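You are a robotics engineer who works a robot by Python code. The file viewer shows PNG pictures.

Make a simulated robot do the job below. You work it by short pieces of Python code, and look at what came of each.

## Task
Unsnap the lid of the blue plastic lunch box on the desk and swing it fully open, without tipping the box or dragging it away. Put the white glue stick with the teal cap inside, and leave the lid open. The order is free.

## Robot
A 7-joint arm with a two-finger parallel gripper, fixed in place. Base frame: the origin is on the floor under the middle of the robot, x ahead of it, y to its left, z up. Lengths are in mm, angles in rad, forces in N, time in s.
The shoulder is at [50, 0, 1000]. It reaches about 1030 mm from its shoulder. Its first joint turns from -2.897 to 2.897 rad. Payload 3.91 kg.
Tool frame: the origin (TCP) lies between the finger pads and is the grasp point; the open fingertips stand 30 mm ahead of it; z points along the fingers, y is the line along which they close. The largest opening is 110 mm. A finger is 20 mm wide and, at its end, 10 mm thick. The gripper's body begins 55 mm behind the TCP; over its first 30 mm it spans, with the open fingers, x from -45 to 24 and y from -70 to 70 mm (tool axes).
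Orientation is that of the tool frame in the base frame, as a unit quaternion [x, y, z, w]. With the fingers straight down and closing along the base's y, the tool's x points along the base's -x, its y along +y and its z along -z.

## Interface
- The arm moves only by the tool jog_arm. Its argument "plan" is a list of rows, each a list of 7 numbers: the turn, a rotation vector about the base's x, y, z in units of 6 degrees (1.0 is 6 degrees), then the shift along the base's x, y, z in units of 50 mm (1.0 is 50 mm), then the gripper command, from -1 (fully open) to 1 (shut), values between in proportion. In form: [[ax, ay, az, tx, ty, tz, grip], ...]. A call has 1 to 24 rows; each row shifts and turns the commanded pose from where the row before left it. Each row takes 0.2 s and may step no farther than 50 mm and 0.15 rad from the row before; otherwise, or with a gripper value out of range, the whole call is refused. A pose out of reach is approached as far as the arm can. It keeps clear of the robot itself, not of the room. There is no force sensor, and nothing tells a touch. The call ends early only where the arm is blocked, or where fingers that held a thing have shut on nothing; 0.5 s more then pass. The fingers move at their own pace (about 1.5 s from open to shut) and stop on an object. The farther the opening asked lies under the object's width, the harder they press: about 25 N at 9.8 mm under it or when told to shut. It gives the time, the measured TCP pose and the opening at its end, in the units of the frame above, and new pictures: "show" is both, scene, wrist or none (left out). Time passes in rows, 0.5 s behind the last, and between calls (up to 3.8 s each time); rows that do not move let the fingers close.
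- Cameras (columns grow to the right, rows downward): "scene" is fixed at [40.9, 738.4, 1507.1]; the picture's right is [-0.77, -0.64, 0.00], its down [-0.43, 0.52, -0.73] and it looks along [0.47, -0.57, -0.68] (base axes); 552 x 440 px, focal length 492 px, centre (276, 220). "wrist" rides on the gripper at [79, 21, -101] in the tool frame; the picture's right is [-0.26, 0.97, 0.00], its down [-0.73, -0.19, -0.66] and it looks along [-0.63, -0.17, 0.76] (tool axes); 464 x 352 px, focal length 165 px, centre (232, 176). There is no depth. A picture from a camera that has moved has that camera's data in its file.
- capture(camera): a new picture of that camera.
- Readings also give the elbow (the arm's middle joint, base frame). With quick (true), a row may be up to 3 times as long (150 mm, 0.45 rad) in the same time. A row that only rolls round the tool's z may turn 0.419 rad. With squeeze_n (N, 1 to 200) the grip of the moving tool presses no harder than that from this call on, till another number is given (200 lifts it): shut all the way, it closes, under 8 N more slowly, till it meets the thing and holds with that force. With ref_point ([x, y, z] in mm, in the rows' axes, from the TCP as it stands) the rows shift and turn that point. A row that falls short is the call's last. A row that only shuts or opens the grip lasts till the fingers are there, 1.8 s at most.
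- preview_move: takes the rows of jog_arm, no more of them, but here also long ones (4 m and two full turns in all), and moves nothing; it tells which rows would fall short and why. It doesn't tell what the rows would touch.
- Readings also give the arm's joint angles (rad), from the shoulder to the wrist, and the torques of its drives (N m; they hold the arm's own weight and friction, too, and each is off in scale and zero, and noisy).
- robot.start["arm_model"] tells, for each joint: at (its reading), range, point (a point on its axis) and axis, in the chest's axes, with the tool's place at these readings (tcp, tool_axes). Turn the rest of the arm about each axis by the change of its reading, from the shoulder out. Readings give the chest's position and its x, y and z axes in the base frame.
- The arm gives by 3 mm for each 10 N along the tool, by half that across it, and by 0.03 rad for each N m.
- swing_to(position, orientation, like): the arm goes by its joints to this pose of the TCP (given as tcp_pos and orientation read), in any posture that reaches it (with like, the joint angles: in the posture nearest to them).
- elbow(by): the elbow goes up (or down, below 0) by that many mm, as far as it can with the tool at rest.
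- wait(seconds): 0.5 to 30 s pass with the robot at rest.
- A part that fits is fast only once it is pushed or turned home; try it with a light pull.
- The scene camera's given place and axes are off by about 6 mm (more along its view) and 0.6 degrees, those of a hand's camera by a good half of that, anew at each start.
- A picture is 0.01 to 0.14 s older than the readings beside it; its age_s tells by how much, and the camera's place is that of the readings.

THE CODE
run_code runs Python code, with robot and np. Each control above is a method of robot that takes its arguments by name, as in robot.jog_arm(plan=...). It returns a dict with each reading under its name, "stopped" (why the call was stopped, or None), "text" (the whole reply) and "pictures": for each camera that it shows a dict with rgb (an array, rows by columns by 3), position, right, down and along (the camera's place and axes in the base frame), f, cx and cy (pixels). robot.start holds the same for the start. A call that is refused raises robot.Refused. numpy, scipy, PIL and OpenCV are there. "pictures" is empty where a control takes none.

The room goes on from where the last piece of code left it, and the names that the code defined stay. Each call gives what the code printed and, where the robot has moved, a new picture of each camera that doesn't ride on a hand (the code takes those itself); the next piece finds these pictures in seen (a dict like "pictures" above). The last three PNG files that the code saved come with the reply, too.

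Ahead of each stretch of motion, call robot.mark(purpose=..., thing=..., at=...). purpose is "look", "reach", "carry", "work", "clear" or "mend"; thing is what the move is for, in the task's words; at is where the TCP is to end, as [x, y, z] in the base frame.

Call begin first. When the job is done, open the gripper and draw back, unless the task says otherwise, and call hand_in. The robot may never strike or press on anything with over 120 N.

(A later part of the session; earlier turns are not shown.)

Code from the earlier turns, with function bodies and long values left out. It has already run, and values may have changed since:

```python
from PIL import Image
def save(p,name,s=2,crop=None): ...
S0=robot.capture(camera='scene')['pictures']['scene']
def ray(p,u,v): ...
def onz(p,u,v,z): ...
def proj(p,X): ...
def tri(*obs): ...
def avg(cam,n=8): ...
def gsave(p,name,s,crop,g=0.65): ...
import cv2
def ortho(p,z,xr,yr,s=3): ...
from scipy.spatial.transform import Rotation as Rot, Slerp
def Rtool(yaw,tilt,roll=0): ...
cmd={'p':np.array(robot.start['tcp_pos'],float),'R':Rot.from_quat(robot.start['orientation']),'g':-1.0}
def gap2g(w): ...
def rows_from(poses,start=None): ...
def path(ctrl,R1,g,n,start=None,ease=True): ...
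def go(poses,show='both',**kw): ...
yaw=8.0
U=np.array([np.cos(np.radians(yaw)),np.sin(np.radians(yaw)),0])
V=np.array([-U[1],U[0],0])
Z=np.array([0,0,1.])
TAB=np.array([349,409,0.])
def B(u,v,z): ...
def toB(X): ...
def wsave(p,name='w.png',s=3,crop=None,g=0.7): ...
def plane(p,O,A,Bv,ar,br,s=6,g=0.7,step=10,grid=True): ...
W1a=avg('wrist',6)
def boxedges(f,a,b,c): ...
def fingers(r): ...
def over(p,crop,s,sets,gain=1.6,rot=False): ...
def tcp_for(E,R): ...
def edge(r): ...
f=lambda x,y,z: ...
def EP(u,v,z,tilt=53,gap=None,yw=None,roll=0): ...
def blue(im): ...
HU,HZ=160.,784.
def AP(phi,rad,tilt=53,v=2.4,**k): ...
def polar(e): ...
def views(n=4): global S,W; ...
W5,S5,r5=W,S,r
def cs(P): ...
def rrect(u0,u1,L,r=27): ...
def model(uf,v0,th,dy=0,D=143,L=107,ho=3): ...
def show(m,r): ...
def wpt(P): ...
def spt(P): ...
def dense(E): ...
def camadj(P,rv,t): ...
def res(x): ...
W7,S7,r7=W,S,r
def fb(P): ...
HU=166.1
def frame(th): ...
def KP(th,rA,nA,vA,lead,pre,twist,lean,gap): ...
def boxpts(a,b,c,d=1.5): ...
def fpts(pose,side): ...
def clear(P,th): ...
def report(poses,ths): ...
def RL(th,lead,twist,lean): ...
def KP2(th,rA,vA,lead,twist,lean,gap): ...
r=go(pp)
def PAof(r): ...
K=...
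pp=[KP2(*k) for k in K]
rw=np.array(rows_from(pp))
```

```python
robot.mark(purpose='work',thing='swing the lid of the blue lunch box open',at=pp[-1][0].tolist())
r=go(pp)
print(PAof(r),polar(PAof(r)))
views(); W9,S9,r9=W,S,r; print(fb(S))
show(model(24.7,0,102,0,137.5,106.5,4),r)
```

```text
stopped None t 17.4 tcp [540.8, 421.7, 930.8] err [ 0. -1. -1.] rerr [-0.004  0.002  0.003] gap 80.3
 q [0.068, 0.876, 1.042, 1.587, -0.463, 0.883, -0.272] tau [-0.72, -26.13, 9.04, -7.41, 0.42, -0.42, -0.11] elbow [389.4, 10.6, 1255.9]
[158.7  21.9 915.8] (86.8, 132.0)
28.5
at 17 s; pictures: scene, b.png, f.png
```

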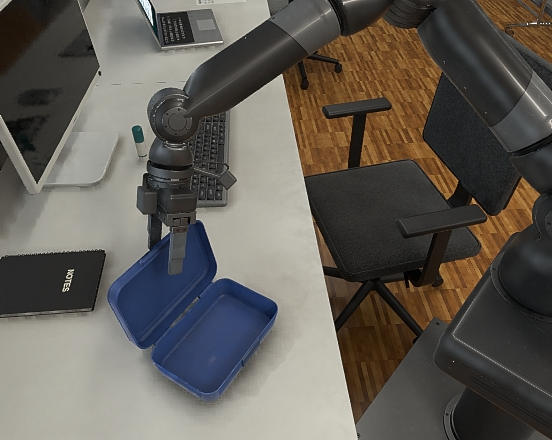

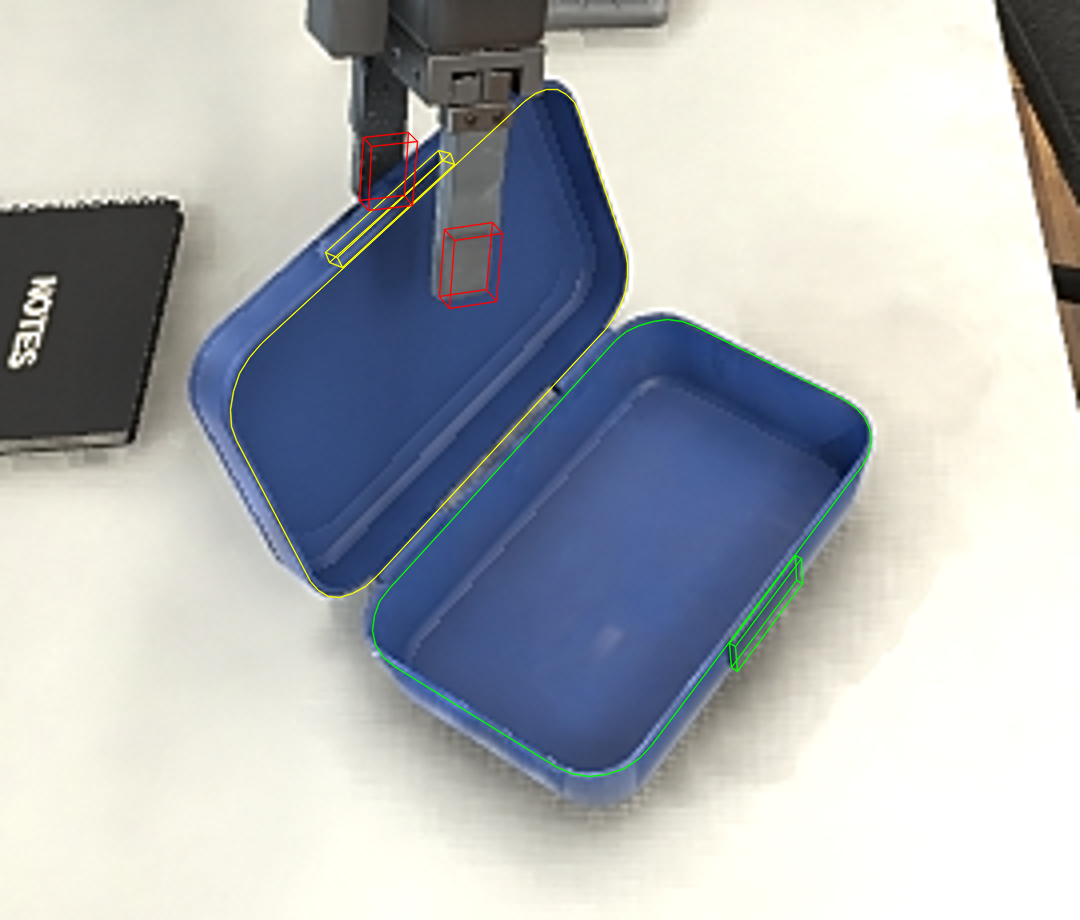

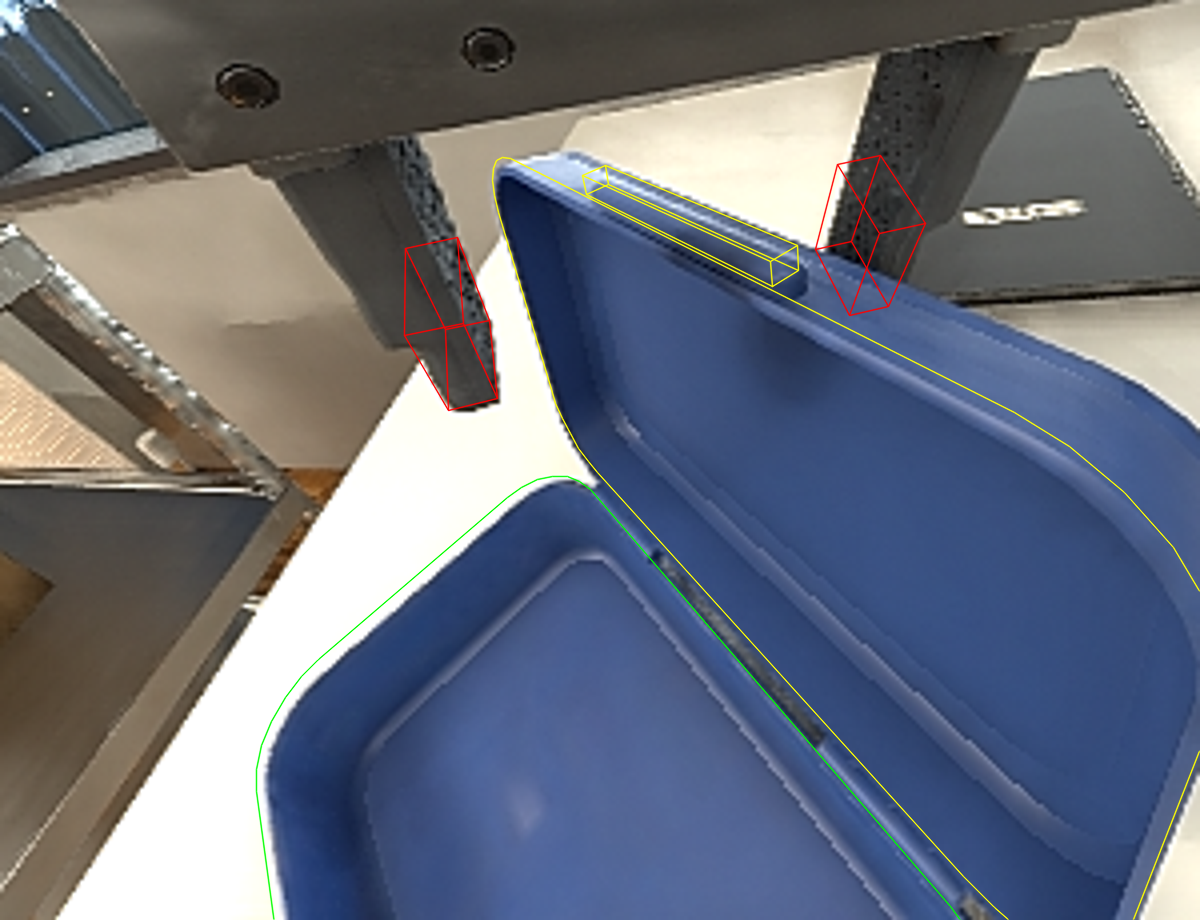

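```python
for z in (820,860,900,940): print(z,onz(cs(S0),35,192,z).round(),onz(cs(S0),100,76,z).round())
print('nb',toB(onz(cs(S0),93.5,308,753)),toB(onz(cs(S0),106,250,753)))
print('glue',onz(cs(S0),143,159,741).round())
def upright(P,az,el,fov=60,n=700,g=0.7):
    a,e=np.radians(az),np.radians(el)
    d=np.array([np.cos(a)*np.cos(e),np.sin(a)*np.cos(e),np.sin(e)]);rt=np.array([np.sin(a),-np.cos(a),0]);dn=np.cross(d,rt)
    Q=dict(position=P['position'],right=rt,down=dn,along=d,f=n/2/np.tan(np.radians(fov/2)),cx=n/2,cy=n/2)
    y,x=np.mgrid[:n,:n]+0.5
    X=P['position']+1000*(d+((x-n/2)/Q['f'])[...,None]*rt+((y-n/2)/Q['f'])[...,None]*dn)
    uv=proj(P,X).astype(np.float32)-0.5
    im=cv2.remap(np.asarray(P['rgb']).astype(np.float32),uv[...,0],uv[...,1],cv2.INTER_CUBIC).clip(0,255)
    Q['rgb']=(255*(im/255)**g).astype(np.uint8); return Q
Q1=upright(W1a,-15,0);Q5=upright(W5,-15,0);Q7=upright(W7,-15,-20)
Image.fromarray(np.hstack([Q1['rgb'],Q5['rgb']])).save('a.png')
wsave(S0,'b.png',5,(0,0,240,230),0.8)
```

```text
820 [986. 436. 820.] [1339.   14.  820.]
860 [931. 454. 860.] [1264.   57.  860.]
900 [876. 472. 900.] [1188.   99.  900.]
940 [822. 490. 940.] [1113.  141.  940.]
nb [339.9  66.4 753. ] [432.4 -55.  753. ]
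glue [1000.  144.  741.]
at 17 s; pictures: a.png, b.png
```

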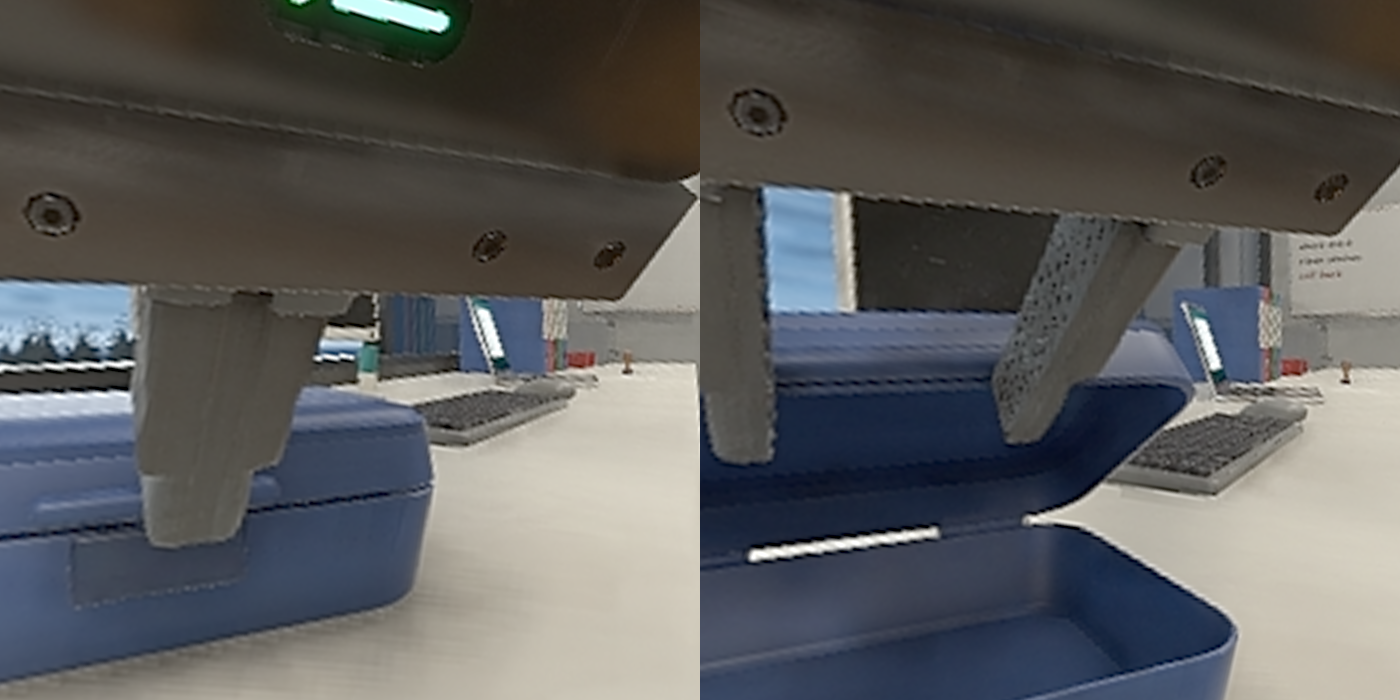

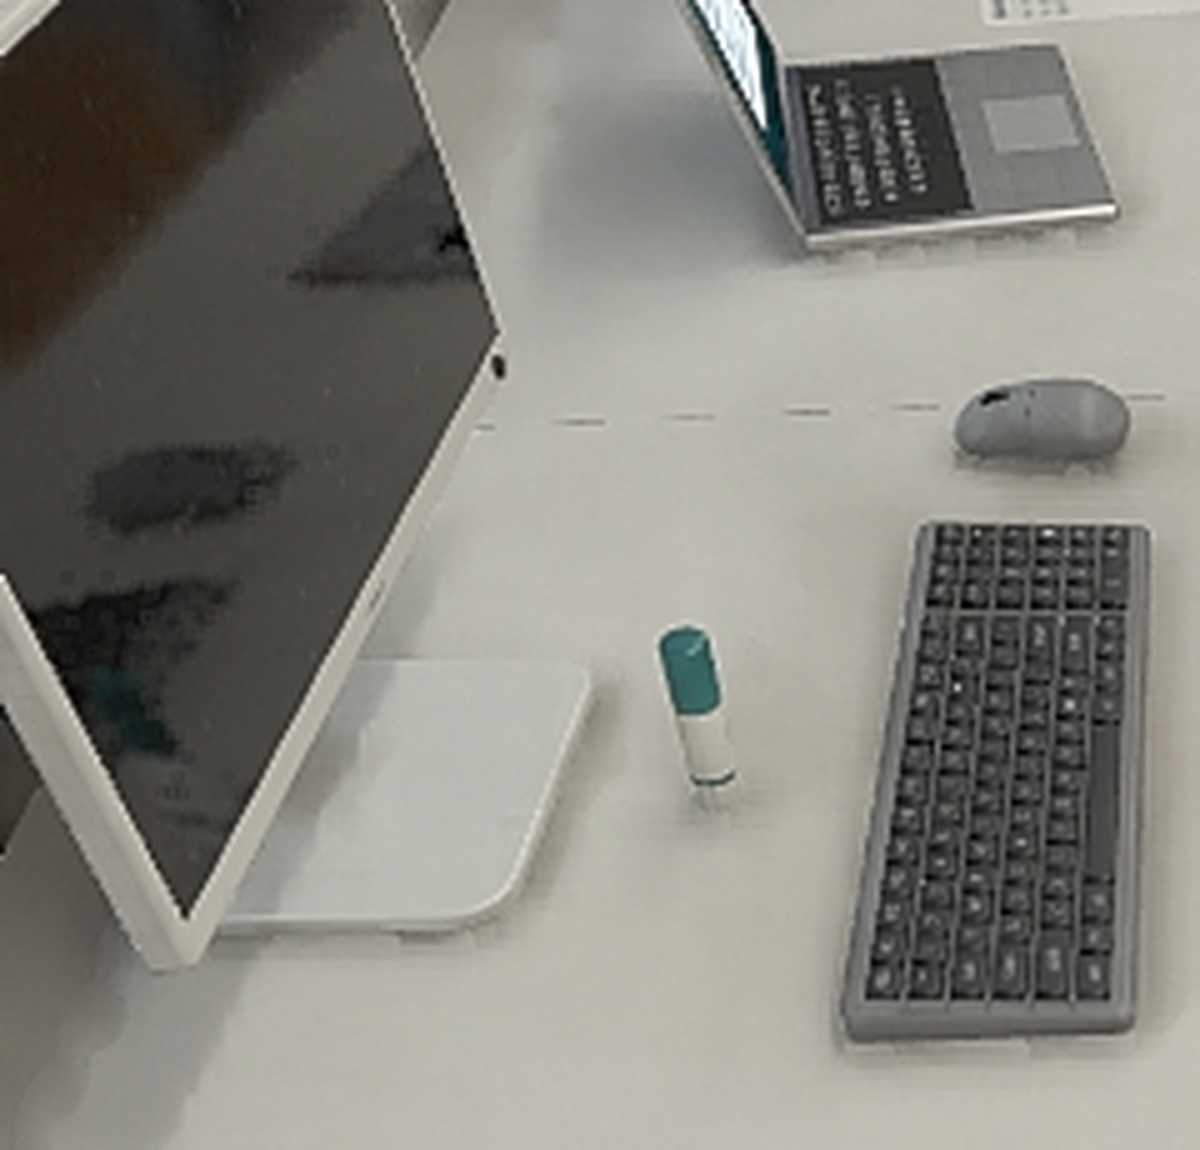

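```python
print(tri((cs(S0),137,128),(Q1,369,345)))
PB0=toB(cmd['p']+cmd['R'].apply([0,-40,30])); print(PB0,polar(PB0))
def KB(th,rB,vB,lead,twist,lean,gap,off=14.5):
    R=RL(th,lead,twist,lean); PB=B(HU,vB,HZ)+rB*frame(th+off)[0]
    return PB-R.apply([0,-gap/2,30]),R,gap2g(gap)
K=[(105,124,-18,-8,62,25,90),(109,123.5,-18,-9,59,28,100),(114,123,-18,-10,56,31,110),(119,123,-18,-11,54,33,110),(124,123,-18,-12,53,34,110),(129,123,-18,-14,53,34,110),(133,123,-18,-15,53,34,110),
(140,123,-18,-19,53,34,110),(150,123,-18,-25,53,34,110),(160,123,-18,-32,53,34,110),(170,123,-18,-39,53,34,110)]
pp=[KB(*k) for k in K]
def report2(poses,ths):
    for ps,th in zip(poses,ths):
        A,Bf=fpts(ps,1),fpts(ps,-1)
        T=np.arange(th-60,th+35,0.5)
        a=[t for t in T if clear(A,t)<0.5]; b=[t for t in T if clear(Bf,t)<0.3]
        def rad(P): d=P-B(HU,0,HZ); k=np.hypot(d@U,d@Z); return round(k.min(),1),round(float(d[k.argmin()]@V))
        wr=ps[0]-205*ps[1].apply([0,0,1])
        print(round(th,1),'A to',max(a) if a else None,'B',(float(min(b)),float(max(b))) if b else None,'rA',*rad(A),'rB',*rad(Bf),'zB',Bf[:,2].min().round(),'axis',(toB(TAB+100*ps[1].apply([0,0,1]))/100).round(2),'reach',np.linalg.norm(wr-[50,0,1000]).round(),'cam',toB(ps[0]+ps[1].apply([79,21,-101])))
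report2([(cmd['p'],cmd['R'],cmd['g'])]+pp,[102]+[k[0] for k in K])
print(robot.preview_move(plan=rows_from(pp))['text'])
```

```text
(array([988.1, 151.9, 842.6]), [array([-1. ,  0.8]), array([ 2.1, -0.9])])
[225.3 -17.6 894.9] (118.1, 125.7)
102 A to 87.0 B (102.5, 120.5) rA 127.5 6 rB 120.8 -26 zB 890.0 axis [-0.06  0.39 -0.92] reach 631.0 cam [ 143.3 -109.5 1004.2]
105 A to 85.5 B (103.5, 122.0) rA 133.8 12 rB 118.8 -26 zB 886.0 axis [-0.11  0.42 -0.9 ] reach 638.0 cam [ 145.  -108.5 1005.1]
109 A to 87.0 B (107.0, 126.5) rA 139.8 20 rB 117.8 -26 zB 880.0 axis [-0.15  0.47 -0.87] reach 647.0 cam [ 151.8 -107.  1004.1]
114 A to 86.0 B (111.5, 131.5) rA 146.7 28 rB 116.8 -25 zB 873.0 axis [-0.21  0.52 -0.83] reach 662.0 cam [ 163.  -105.2 1003.7]
119 A to None B (116.5, 136.5) rA 147.9 29 rB 116.5 -25 zB 866.0 axis [-0.26  0.55 -0.8 ] reach 680.0 cam [ 178.8 -105.5 1001.1]
124 A to None B (121.5, 141.5) rA 147.9 30 rB 116.4 -25 zB 858.0 axis [-0.31  0.56 -0.77] reach 698.0 cam [ 194.9 -105.6  997.7]
129 A to 101.5 B (126.0, 146.0) rA 145.0 30 rB 116.2 -25 zB 850.0 axis [-0.35  0.56 -0.75] reach 714.0 cam [ 208.7 -105.6  992.5]
133 A to 105.5 B (130.0, 150.0) rA 143.5 30 rB 116.2 -25 zB 843.0 axis [-0.39  0.56 -0.73] reach 728.0 cam [ 220.7 -105.6  988.2]
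140 A to 113.0 B (136.5, 156.5) rA 137.6 30 rB 116.0 -25 zB 830.0 axis [-0.43  0.56 -0.71] reach 744.0 cam [ 235.3 -105.6  977.5]
150 A to 123.0 B (146.0, 165.5) rA 128.4 30 rB 115.7 -25 zB 810.0 axis [-0.48  0.56 -0.68] reach 763.0 cam [ 252.7 -105.6  960. ]
160 A to 130.5 B (154.5, 175.0) rA 117.3 30 rB 115.6 -25 zB 789.0 axis [-0.51  0.56 -0.65] reach 777.0 cam [ 264.1 -105.6  940.4]
170 A to 137.5 B (163.0, 184.5) rA 105.8 30 rB 115.5 -25 zB 767.0 axis [-0.54  0.56 -0.63] reach 787.0 cam [ 271.9 -105.6  920. ]
every row is in reach
at 17 s; pictures: scene
```

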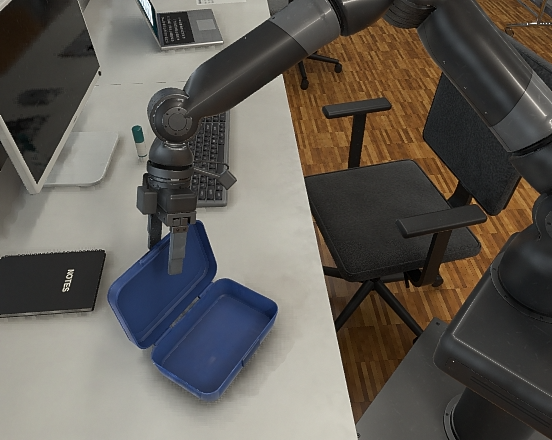

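```python
K=[(105.5,125.5,-18,-8,62,25,88),(109,125.5,-18,-9,59,28,99),(114,125.5,-18,-10,56,31,110),(119.5,125.5,-18,-11,54,33,110),(125,125.5,-18,-12,53,34,110),(129,125.5,-18,-13.5,53,34,110)]
pp=[KB(*k) for k in K]
robot.mark(purpose='work',thing='swing the lid of the blue lunch box fully open',at=pp[-1][0].tolist())
r=go(pp)
views(); W10,S10,r10=W,S,r; print(fb(S))
show(model(24.7,0,126,0,137.5,106.5,4),r)
```

```text
stopped None t 19.1 tcp [593.9, 434.8, 915.6] err [ 0.3 -1.2 -1.1] rerr [0.003 0.002 0.   ] gap 109.7
 q [0.037, 1.148, 1.073, 1.223, -0.222, 1.178, -0.192] tau [0.12, -30.85, 9.74, -6.18, 0.75, -0.3, -0.1] elbow [441.2, 17.3, 1156.0]
28.25
at 19 s; pictures: scene, b.png, f.png
```

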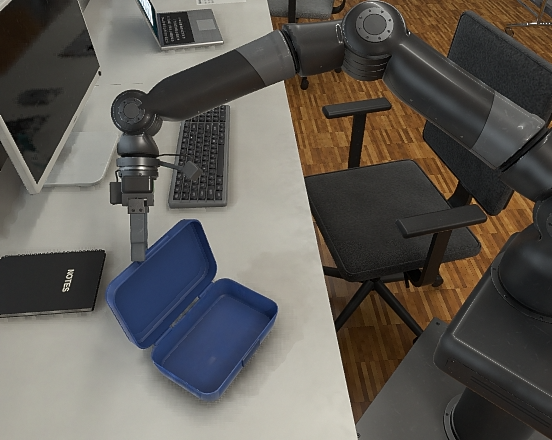

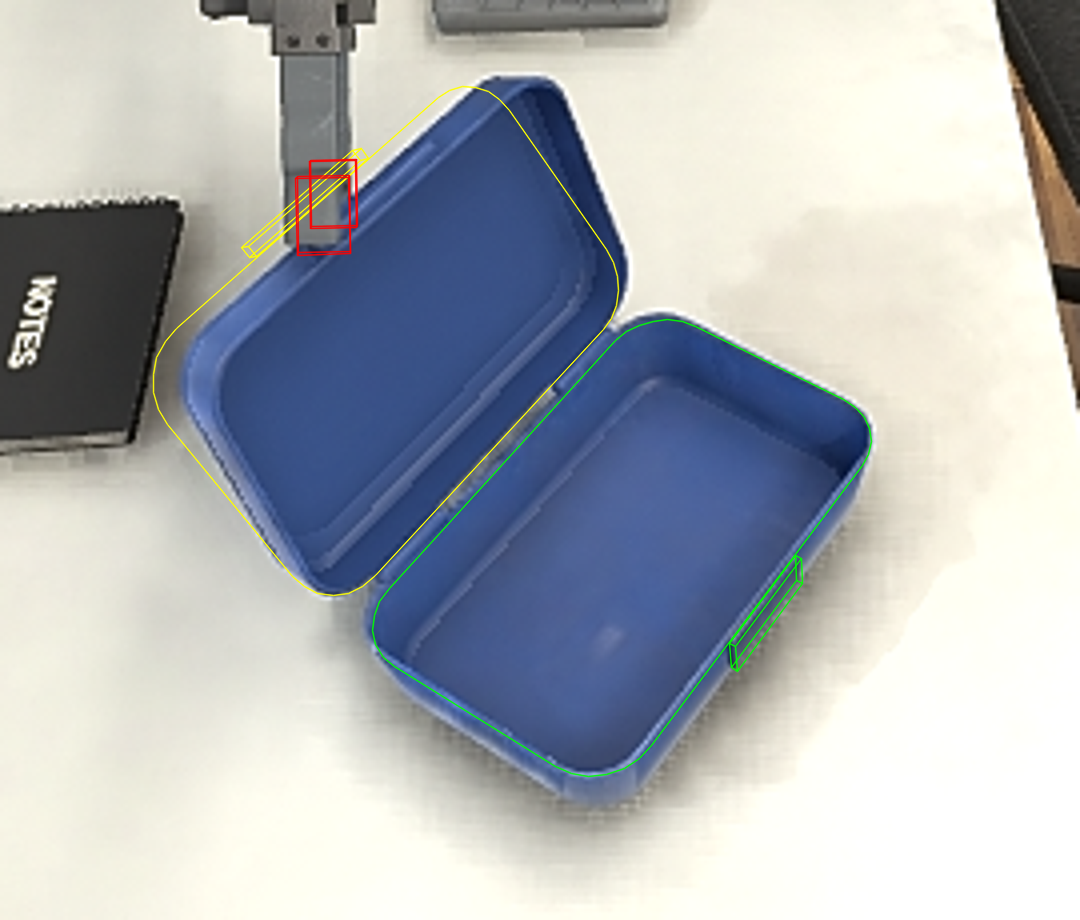

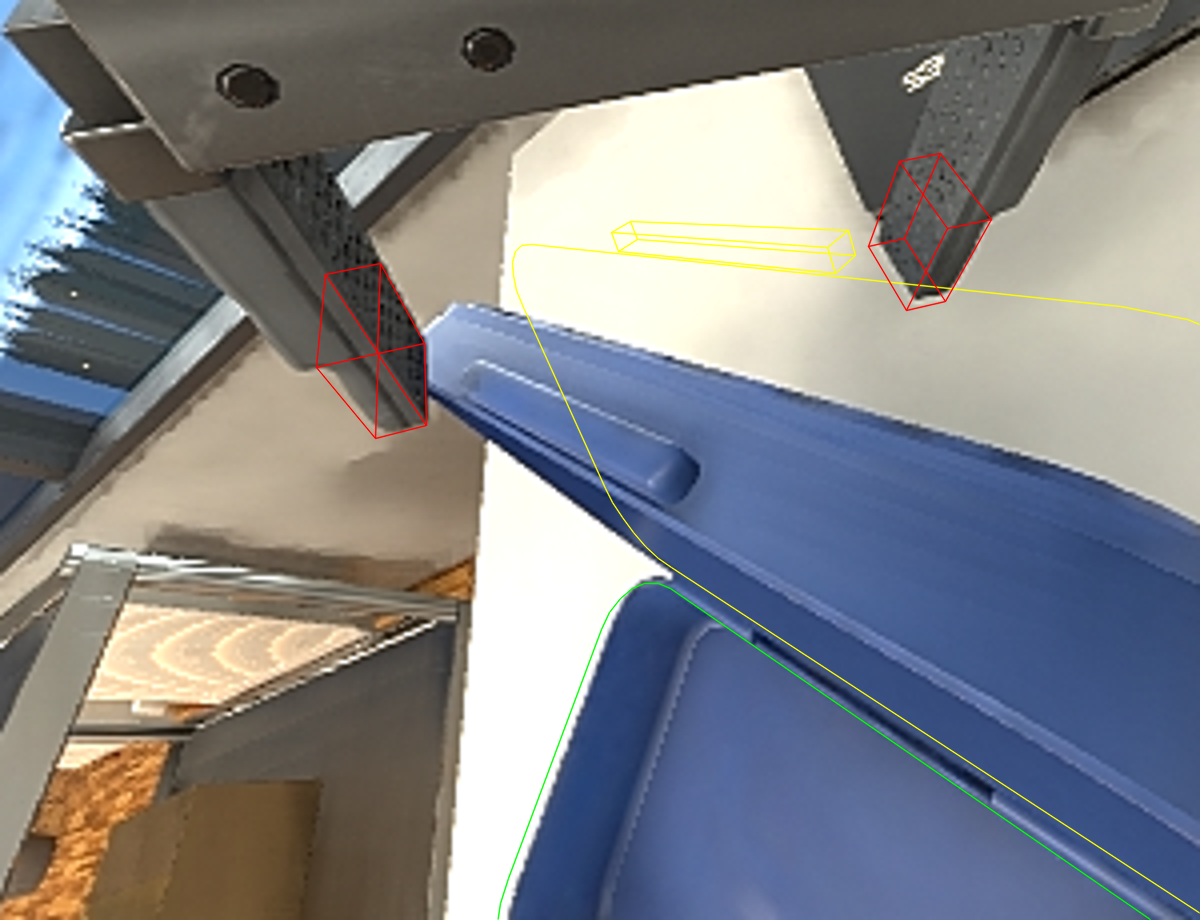

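```python
show(model(24.7,0,105.5,0,137.5,106.5,4),r)
G=np.array([992,149,808.]); gy=9.0
RG=Rtool(gy,55); zg=RG.apply([0,0,1])
PRE=G-90*zg+np.array([0,0,-8])
z0=cmd['R'].apply([0,0,1])
def path2(ctrl,R1,g,n,d0=0.0,d1=1.0,start=None):
    s=start or cmd
    base=path(ctrl,R1,g,n,start=s); sl=Slerp([0,1],Rot.concatenate([s['R'],R1])); out=[]
    for i,(p,_,gg) in enumerate(base):
        t=np.clip(((i+1)/n-d0)/(d1-d0),0,1); t=0.6*t+0.4*(3*t*t-2*t**3)
        out.append((p,sl(min(t,1.)),gg))
    return out
pp=path2([cmd['p']-70*z0+25*Z,PRE-110*zg+20*Z,PRE],RG,gap2g(66),19,0.08)
pp=[(p,R,-1 if i<3 else g) for i,(p,R,g) in enumerate(pp)]
rw=np.array(rows_from(pp)); print((np.linalg.norm(rw[:,:3],axis=1)*np.radians(6)).round(3),(np.linalg.norm(rw[:,3:6],axis=1)*50).round())
for ps in pp: print(ps[0].round(),round(float(clear(np.r_[fpts(ps,1),fpts(ps,-1)],105.5)),1),(ps[0]+ps[1].apply([79,21,-101])).round(),np.linalg.norm(ps[0]-205*ps[1].apply([0,0,1])-[50,0,1000]).round())
pv=robot.preview_move(plan=rw.tolist()); print(pv['text'],pv.keys())
```

```text
[0.    0.026 0.061 0.071 0.079 0.086 0.092 0.096 0.099 0.101 0.101 0.1
 0.098 0.094 0.089 0.083 0.075 0.066 0.056] [ 7. 10. 14. 18. 23. 28. 33. 37. 39. 41. 40. 38. 35. 31. 26. 22. 17. 13.
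 10.]
[596. 433. 922.] 10.4 [ 576.  331. 1000.] 719.0
[601. 427. 929.] 15.1 [ 578.  326. 1007.] 717.0
[608. 418. 936.] 20.0 [ 577.  318. 1014.] 710.0
[619. 405. 943.] 21.6 [ 579.  307. 1019.] 702.0
[633. 387. 948.] 33.8 [ 583.  293. 1023.] 695.0
[650. 366. 952.] 48.0 [ 591.  275. 1024.] 688.0
[671. 340. 953.] 62.8 [ 602.  255. 1022.] 682.0
[695. 312. 951.] 72.6 [ 615.  233. 1016.] 679.0
[721. 283. 947.] 78.2 [ 632.  210. 1007.] 676.0
[748. 254. 941.] 92.8 [650. 188. 995.] 676.0
[776. 225. 932.] 113.3 [670. 168. 980.] 678.0
[803. 200. 922.] 135.2 [690. 150. 963.] 682.0
[828. 179. 911.] 155.7 [709. 137. 944.] 686.0
[851. 162. 899.] 173.0 [728. 129. 925.] 691.0
[871. 150. 888.] 185.8 [745. 125. 906.] 696.0
[888. 142. 876.] 193.5 [760. 124. 887.] 702.0
[902. 138. 866.] 197.7 [772. 128. 871.] 706.0
[912. 137. 858.] 199.7 [782. 133. 856.] 710.0
[919. 137. 852.] 200.1 [789. 138. 845.] 713.0
every row is in reach dict_keys(['stopped', 'text', 'every row is in reach', 'pictures'])
at 19 s; pictures: scene, b.png, f.png
```

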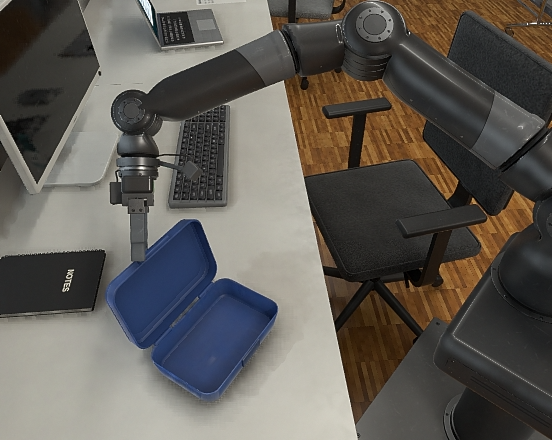

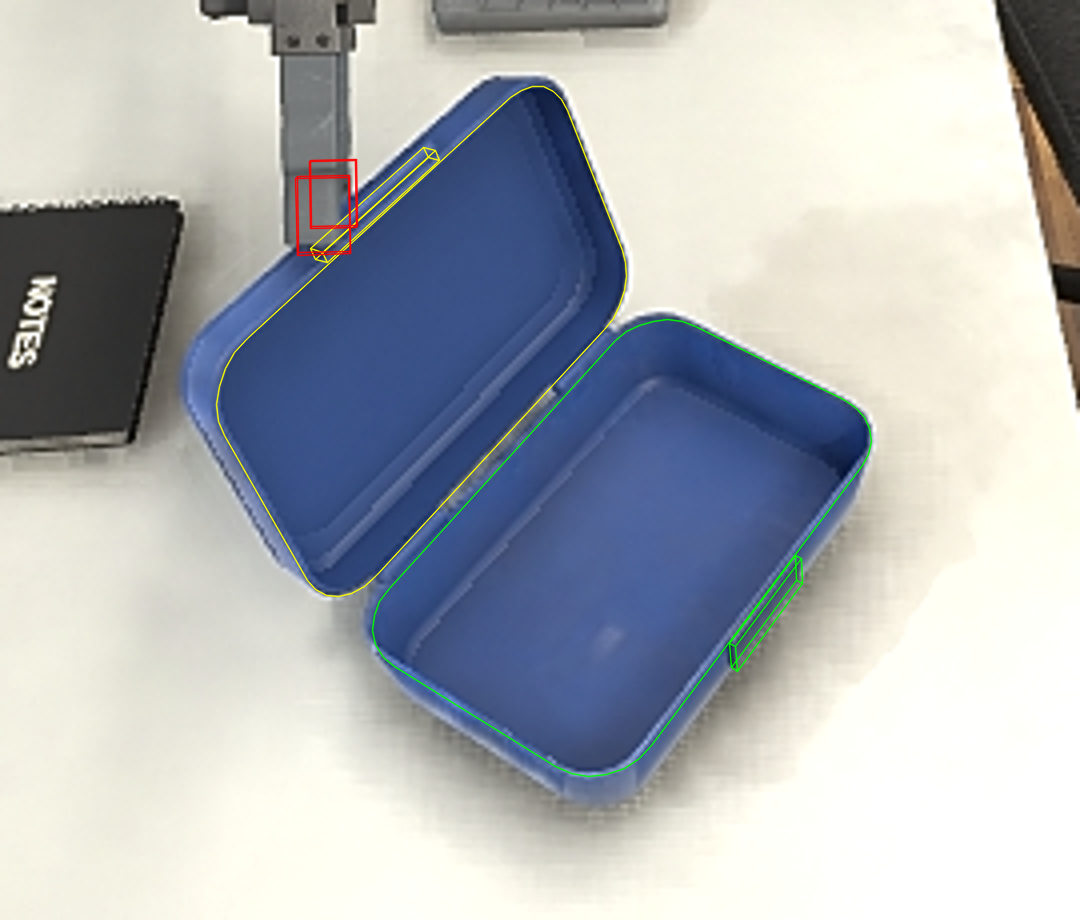

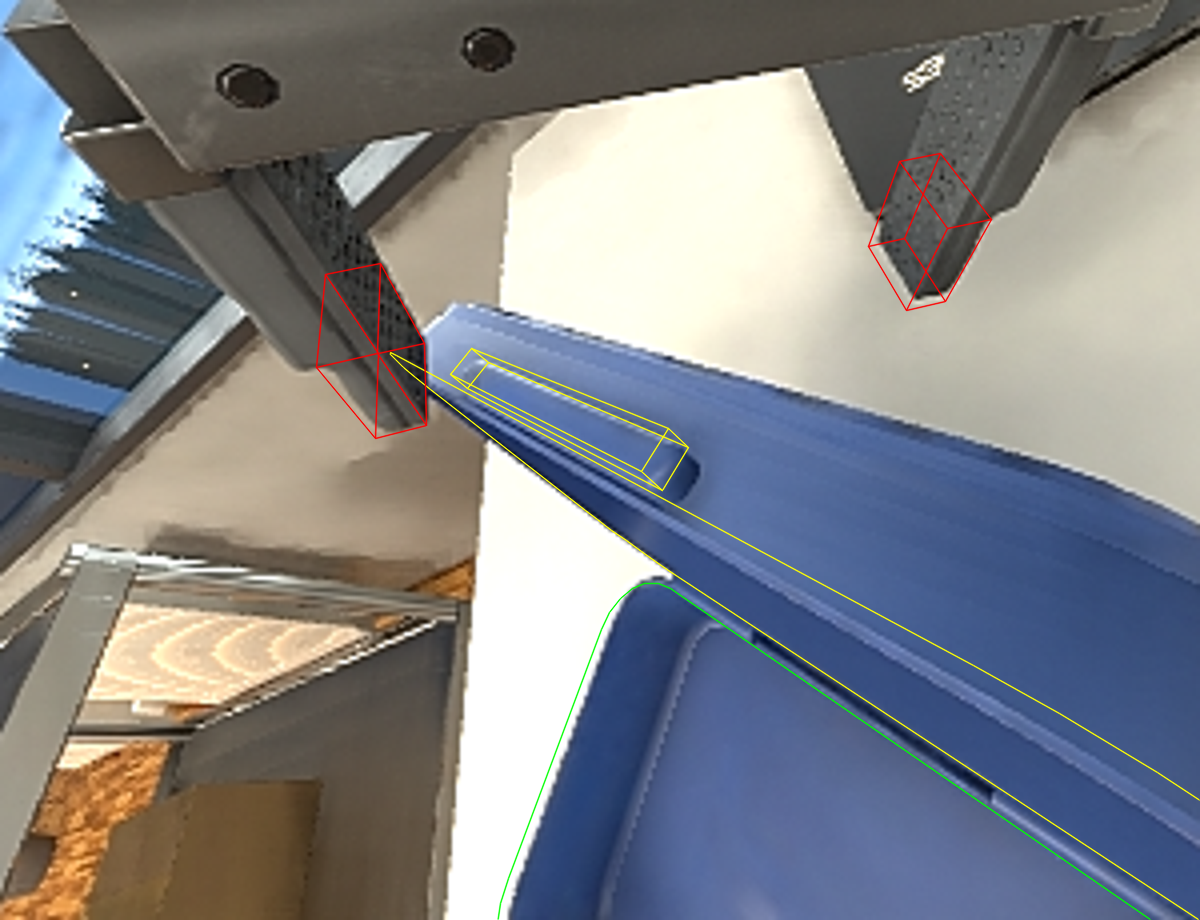

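```python
robot.mark(purpose='reach',thing='white glue stick with the teal cap',at=pp[-1][0].tolist())
r=go(pp); r11=r
W11=avg('wrist',4); S11=avg('scene',4)
def cyl(c,a,l0,l1,rad):
    a=np.array(a,float); e1=np.cross(a,[0.3,0.5,0.2]); e1/=np.linalg.norm(e1); e2=np.cross(a,e1); E=[]
    for l in (l0,l1):
        P=[c+a*l+rad*(np.cos(t)*e1+np.sin(t)*e2) for t in np.linspace(0,2*np.pi,17)]
        E+=list(zip(P[:-1],P[1:]))
    return E+[(c+a*l0,c+a*l1)]
m=[(cyl(np.array([992,149,0.]),Z,741,842,13),(255,255,0)),(fingers(r),(255,0,0))]
Image.fromarray(over(W11,(160,60,320,200),7,m,1.2,rot=True)).save('f.png')
Image.fromarray(over(cs(S11),(100,70,250,200),7,m,1.2)).save('b.png')
```

```text
stopped None t 23.3 tcp [919.3, 136.6, 851.2] err [ 0.1 -0.9 -0.4] rerr [0.002 0.003 0.007] gap 65.9
 q [-0.173, 1.011, -0.035, 1.237, -0.37, -0.068, 0.391] tau [-0.14, -34.17, -0.36, -10.25, 0.16, -1.18, -0.09] elbow [423.4, 62.5, 1189.3]
at 23 s; pictures: scene, f.png, b.png
```

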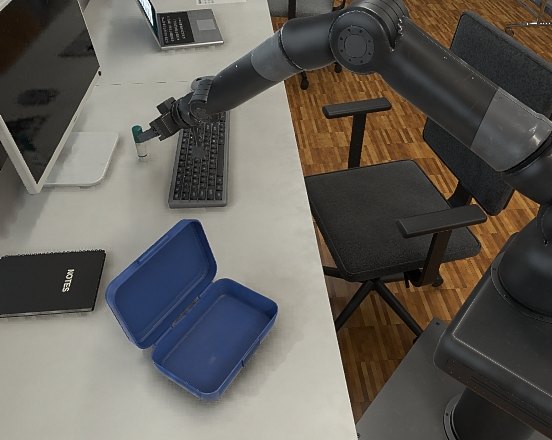

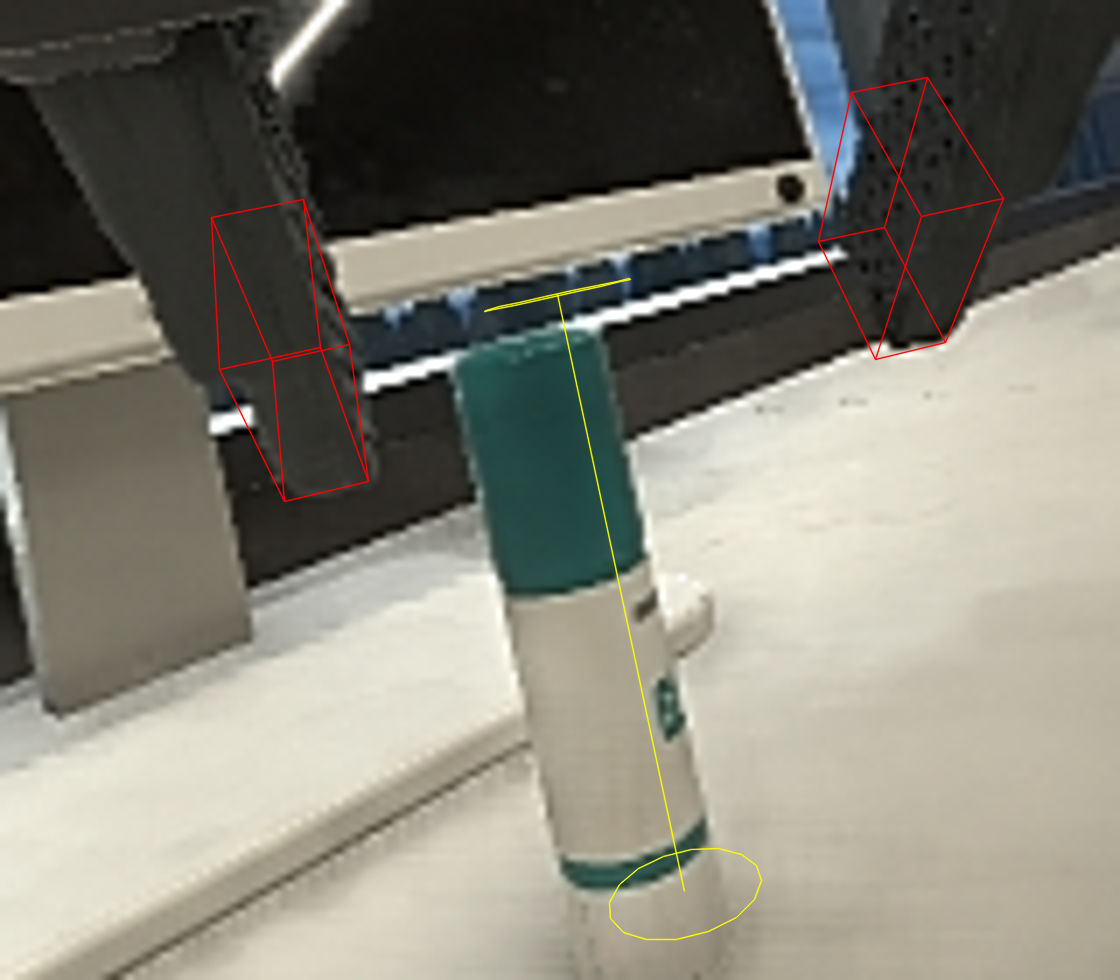

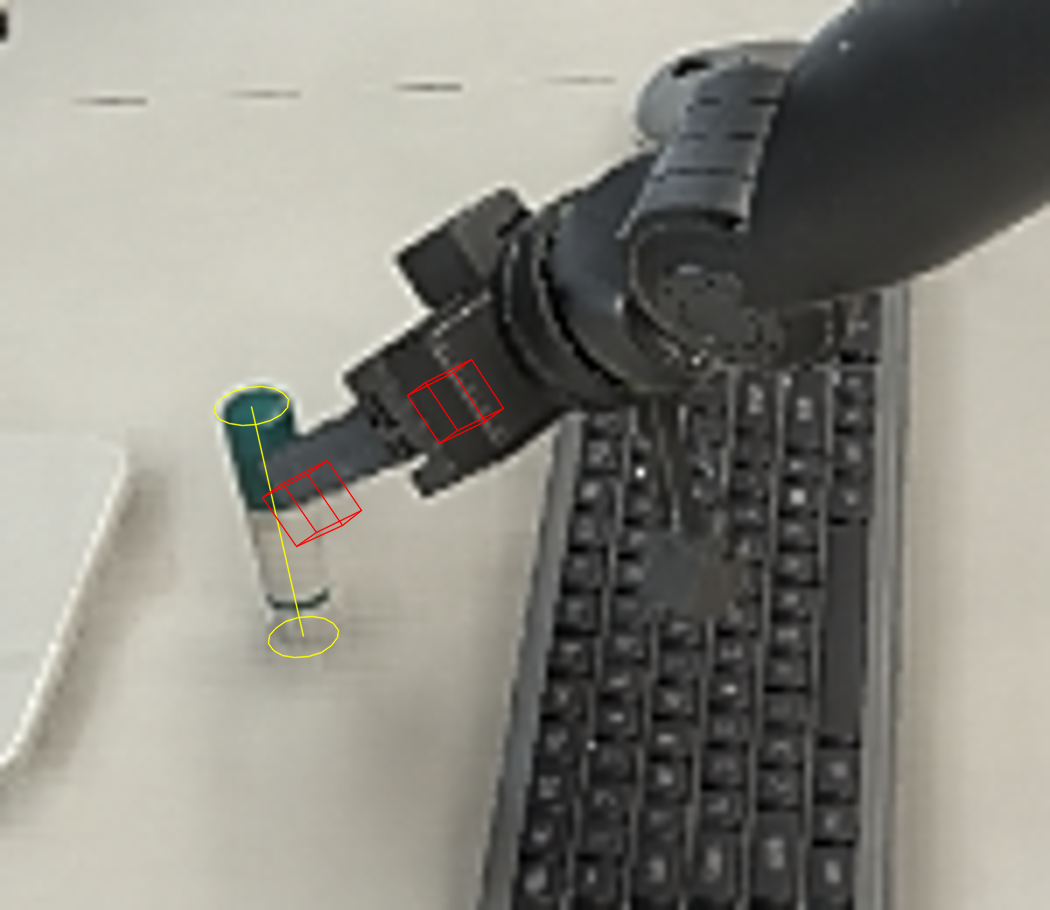

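```python
w=lambda x,y:(W11,320-x/7,200-y/7); s_=lambda x,y:(cs(S11),100+x/7,70+y/7)
print(tri(w(515,353),s_(262,419)),tri(w(527,345),s_(252,405)))
print('ring',tri(w(621,850),s_(308,606)))
Ug=np.array([np.cos(np.radians(gy)),np.sin(np.radians(gy)),0]);Vg=np.array([-Ug[1],Ug[0],0])
Image.fromarray(plane(W11,np.array([980,154,0]),-Vg,Z,(-70,70),(710,870),s=6,g=1)).save('f.png')
Image.fromarray(plane(W11,np.array([980,154,741]),-Vg,Ug,(-70,70),(-140,40),s=5,g=1)).save('a.png')
Image.fromarray(over(W11,(0,0,464,352),2,[],1.2,rot=True)).save('b.png')
print(W11['position'])
```

```text
(array([983.1, 154.3, 837.7]), [array([-2. ,  3.5]), array([-0.6,  1.8])]) (array([991.2, 152.4, 838.6]), [array([-2.2,  3.8]), array([-0.7,  2. ])])
ring (array([975.8, 154.7, 761.1]), [array([-0.6,  3.9]), array([0.2, 1.4])])
[790.9 136.2 844.9]
at 23 s; pictures: f.png, a.png, b.png
```

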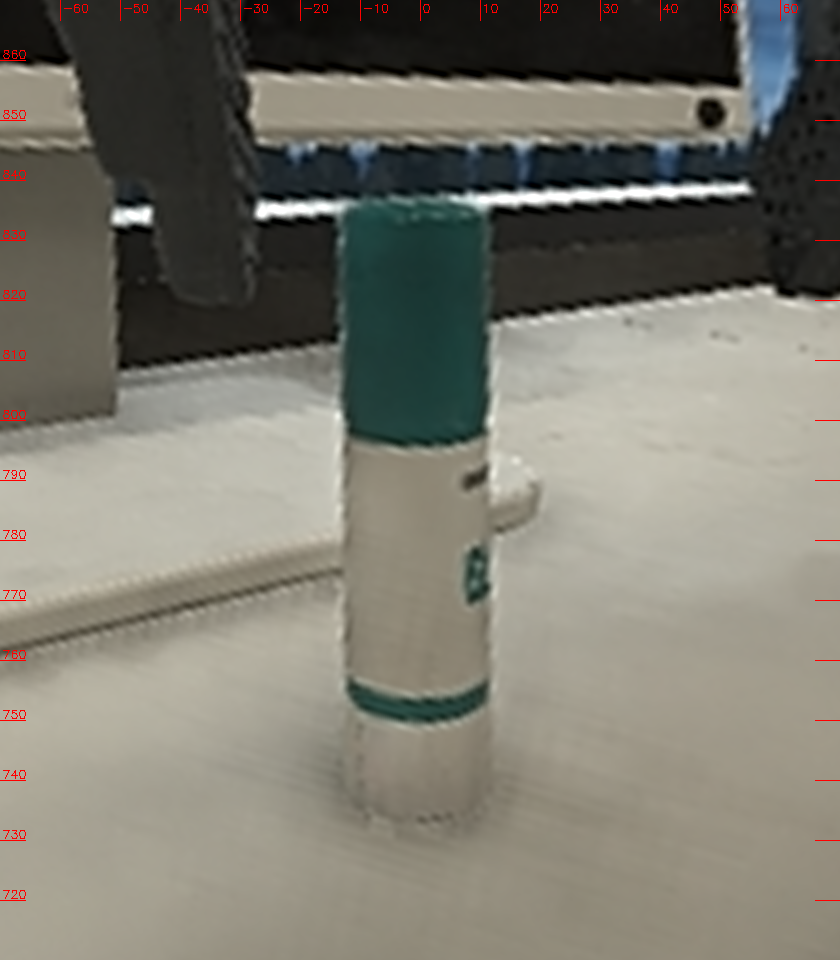

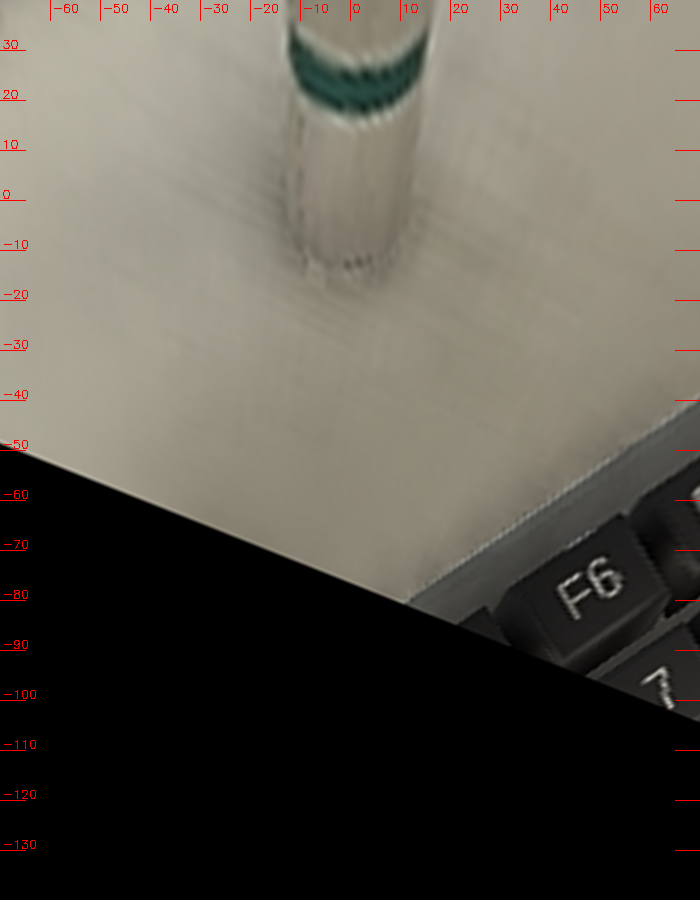

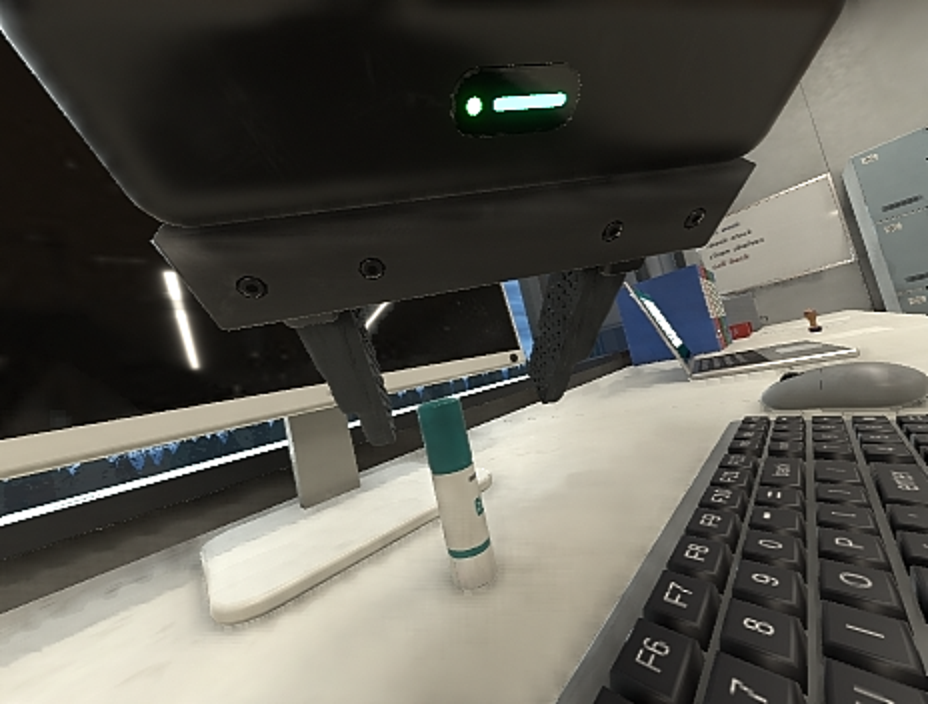

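```python
G=np.array([979.5,155.8,806.])
T=G-21*zg
pp=path([T],RG,gap2g(50),6)
robot.mark(purpose='reach',thing='white glue stick with the teal cap',at=T.tolist())
r=go(pp); r12=r
W12=avg('wrist',4); S12=avg('scene',4)
m=[(cyl(np.array([979,155,0.]),Z,741,837,12),(255,255,0)),(fingers(r),(255,0,0))]
Image.fromarray(over(W12,(160,20,320,200),6,m,1.2,rot=True)).save('a.png')
Image.fromarray(over(cs(S12),(105,95,205,185),10,[],1.2)).save('b.png')
Image.fromarray(plane(W12,np.array([980,154,0]),-Vg,Z,(-70,70),(710,870),s=6,g=1)).save('f.png'); print(W12['position'])
```

```text
stopped None t 24.8 tcp [962.9, 152.3, 817.9] err [ 0.4 -0.8 -0.1] rerr [0.002 0.003 0.007] gap 49.9
 q [-0.157, 1.176, 0.019, 0.981, -0.384, 0.03, 0.372] tau [-0.32, -36.23, 0.29, -10.6, 0.16, -1.16, -0.07] elbow [449.2, 66.7, 1123.1]
[833.5 152.9 811.5]
at 25 s; pictures: scene, a.png, b.png, f.png
```

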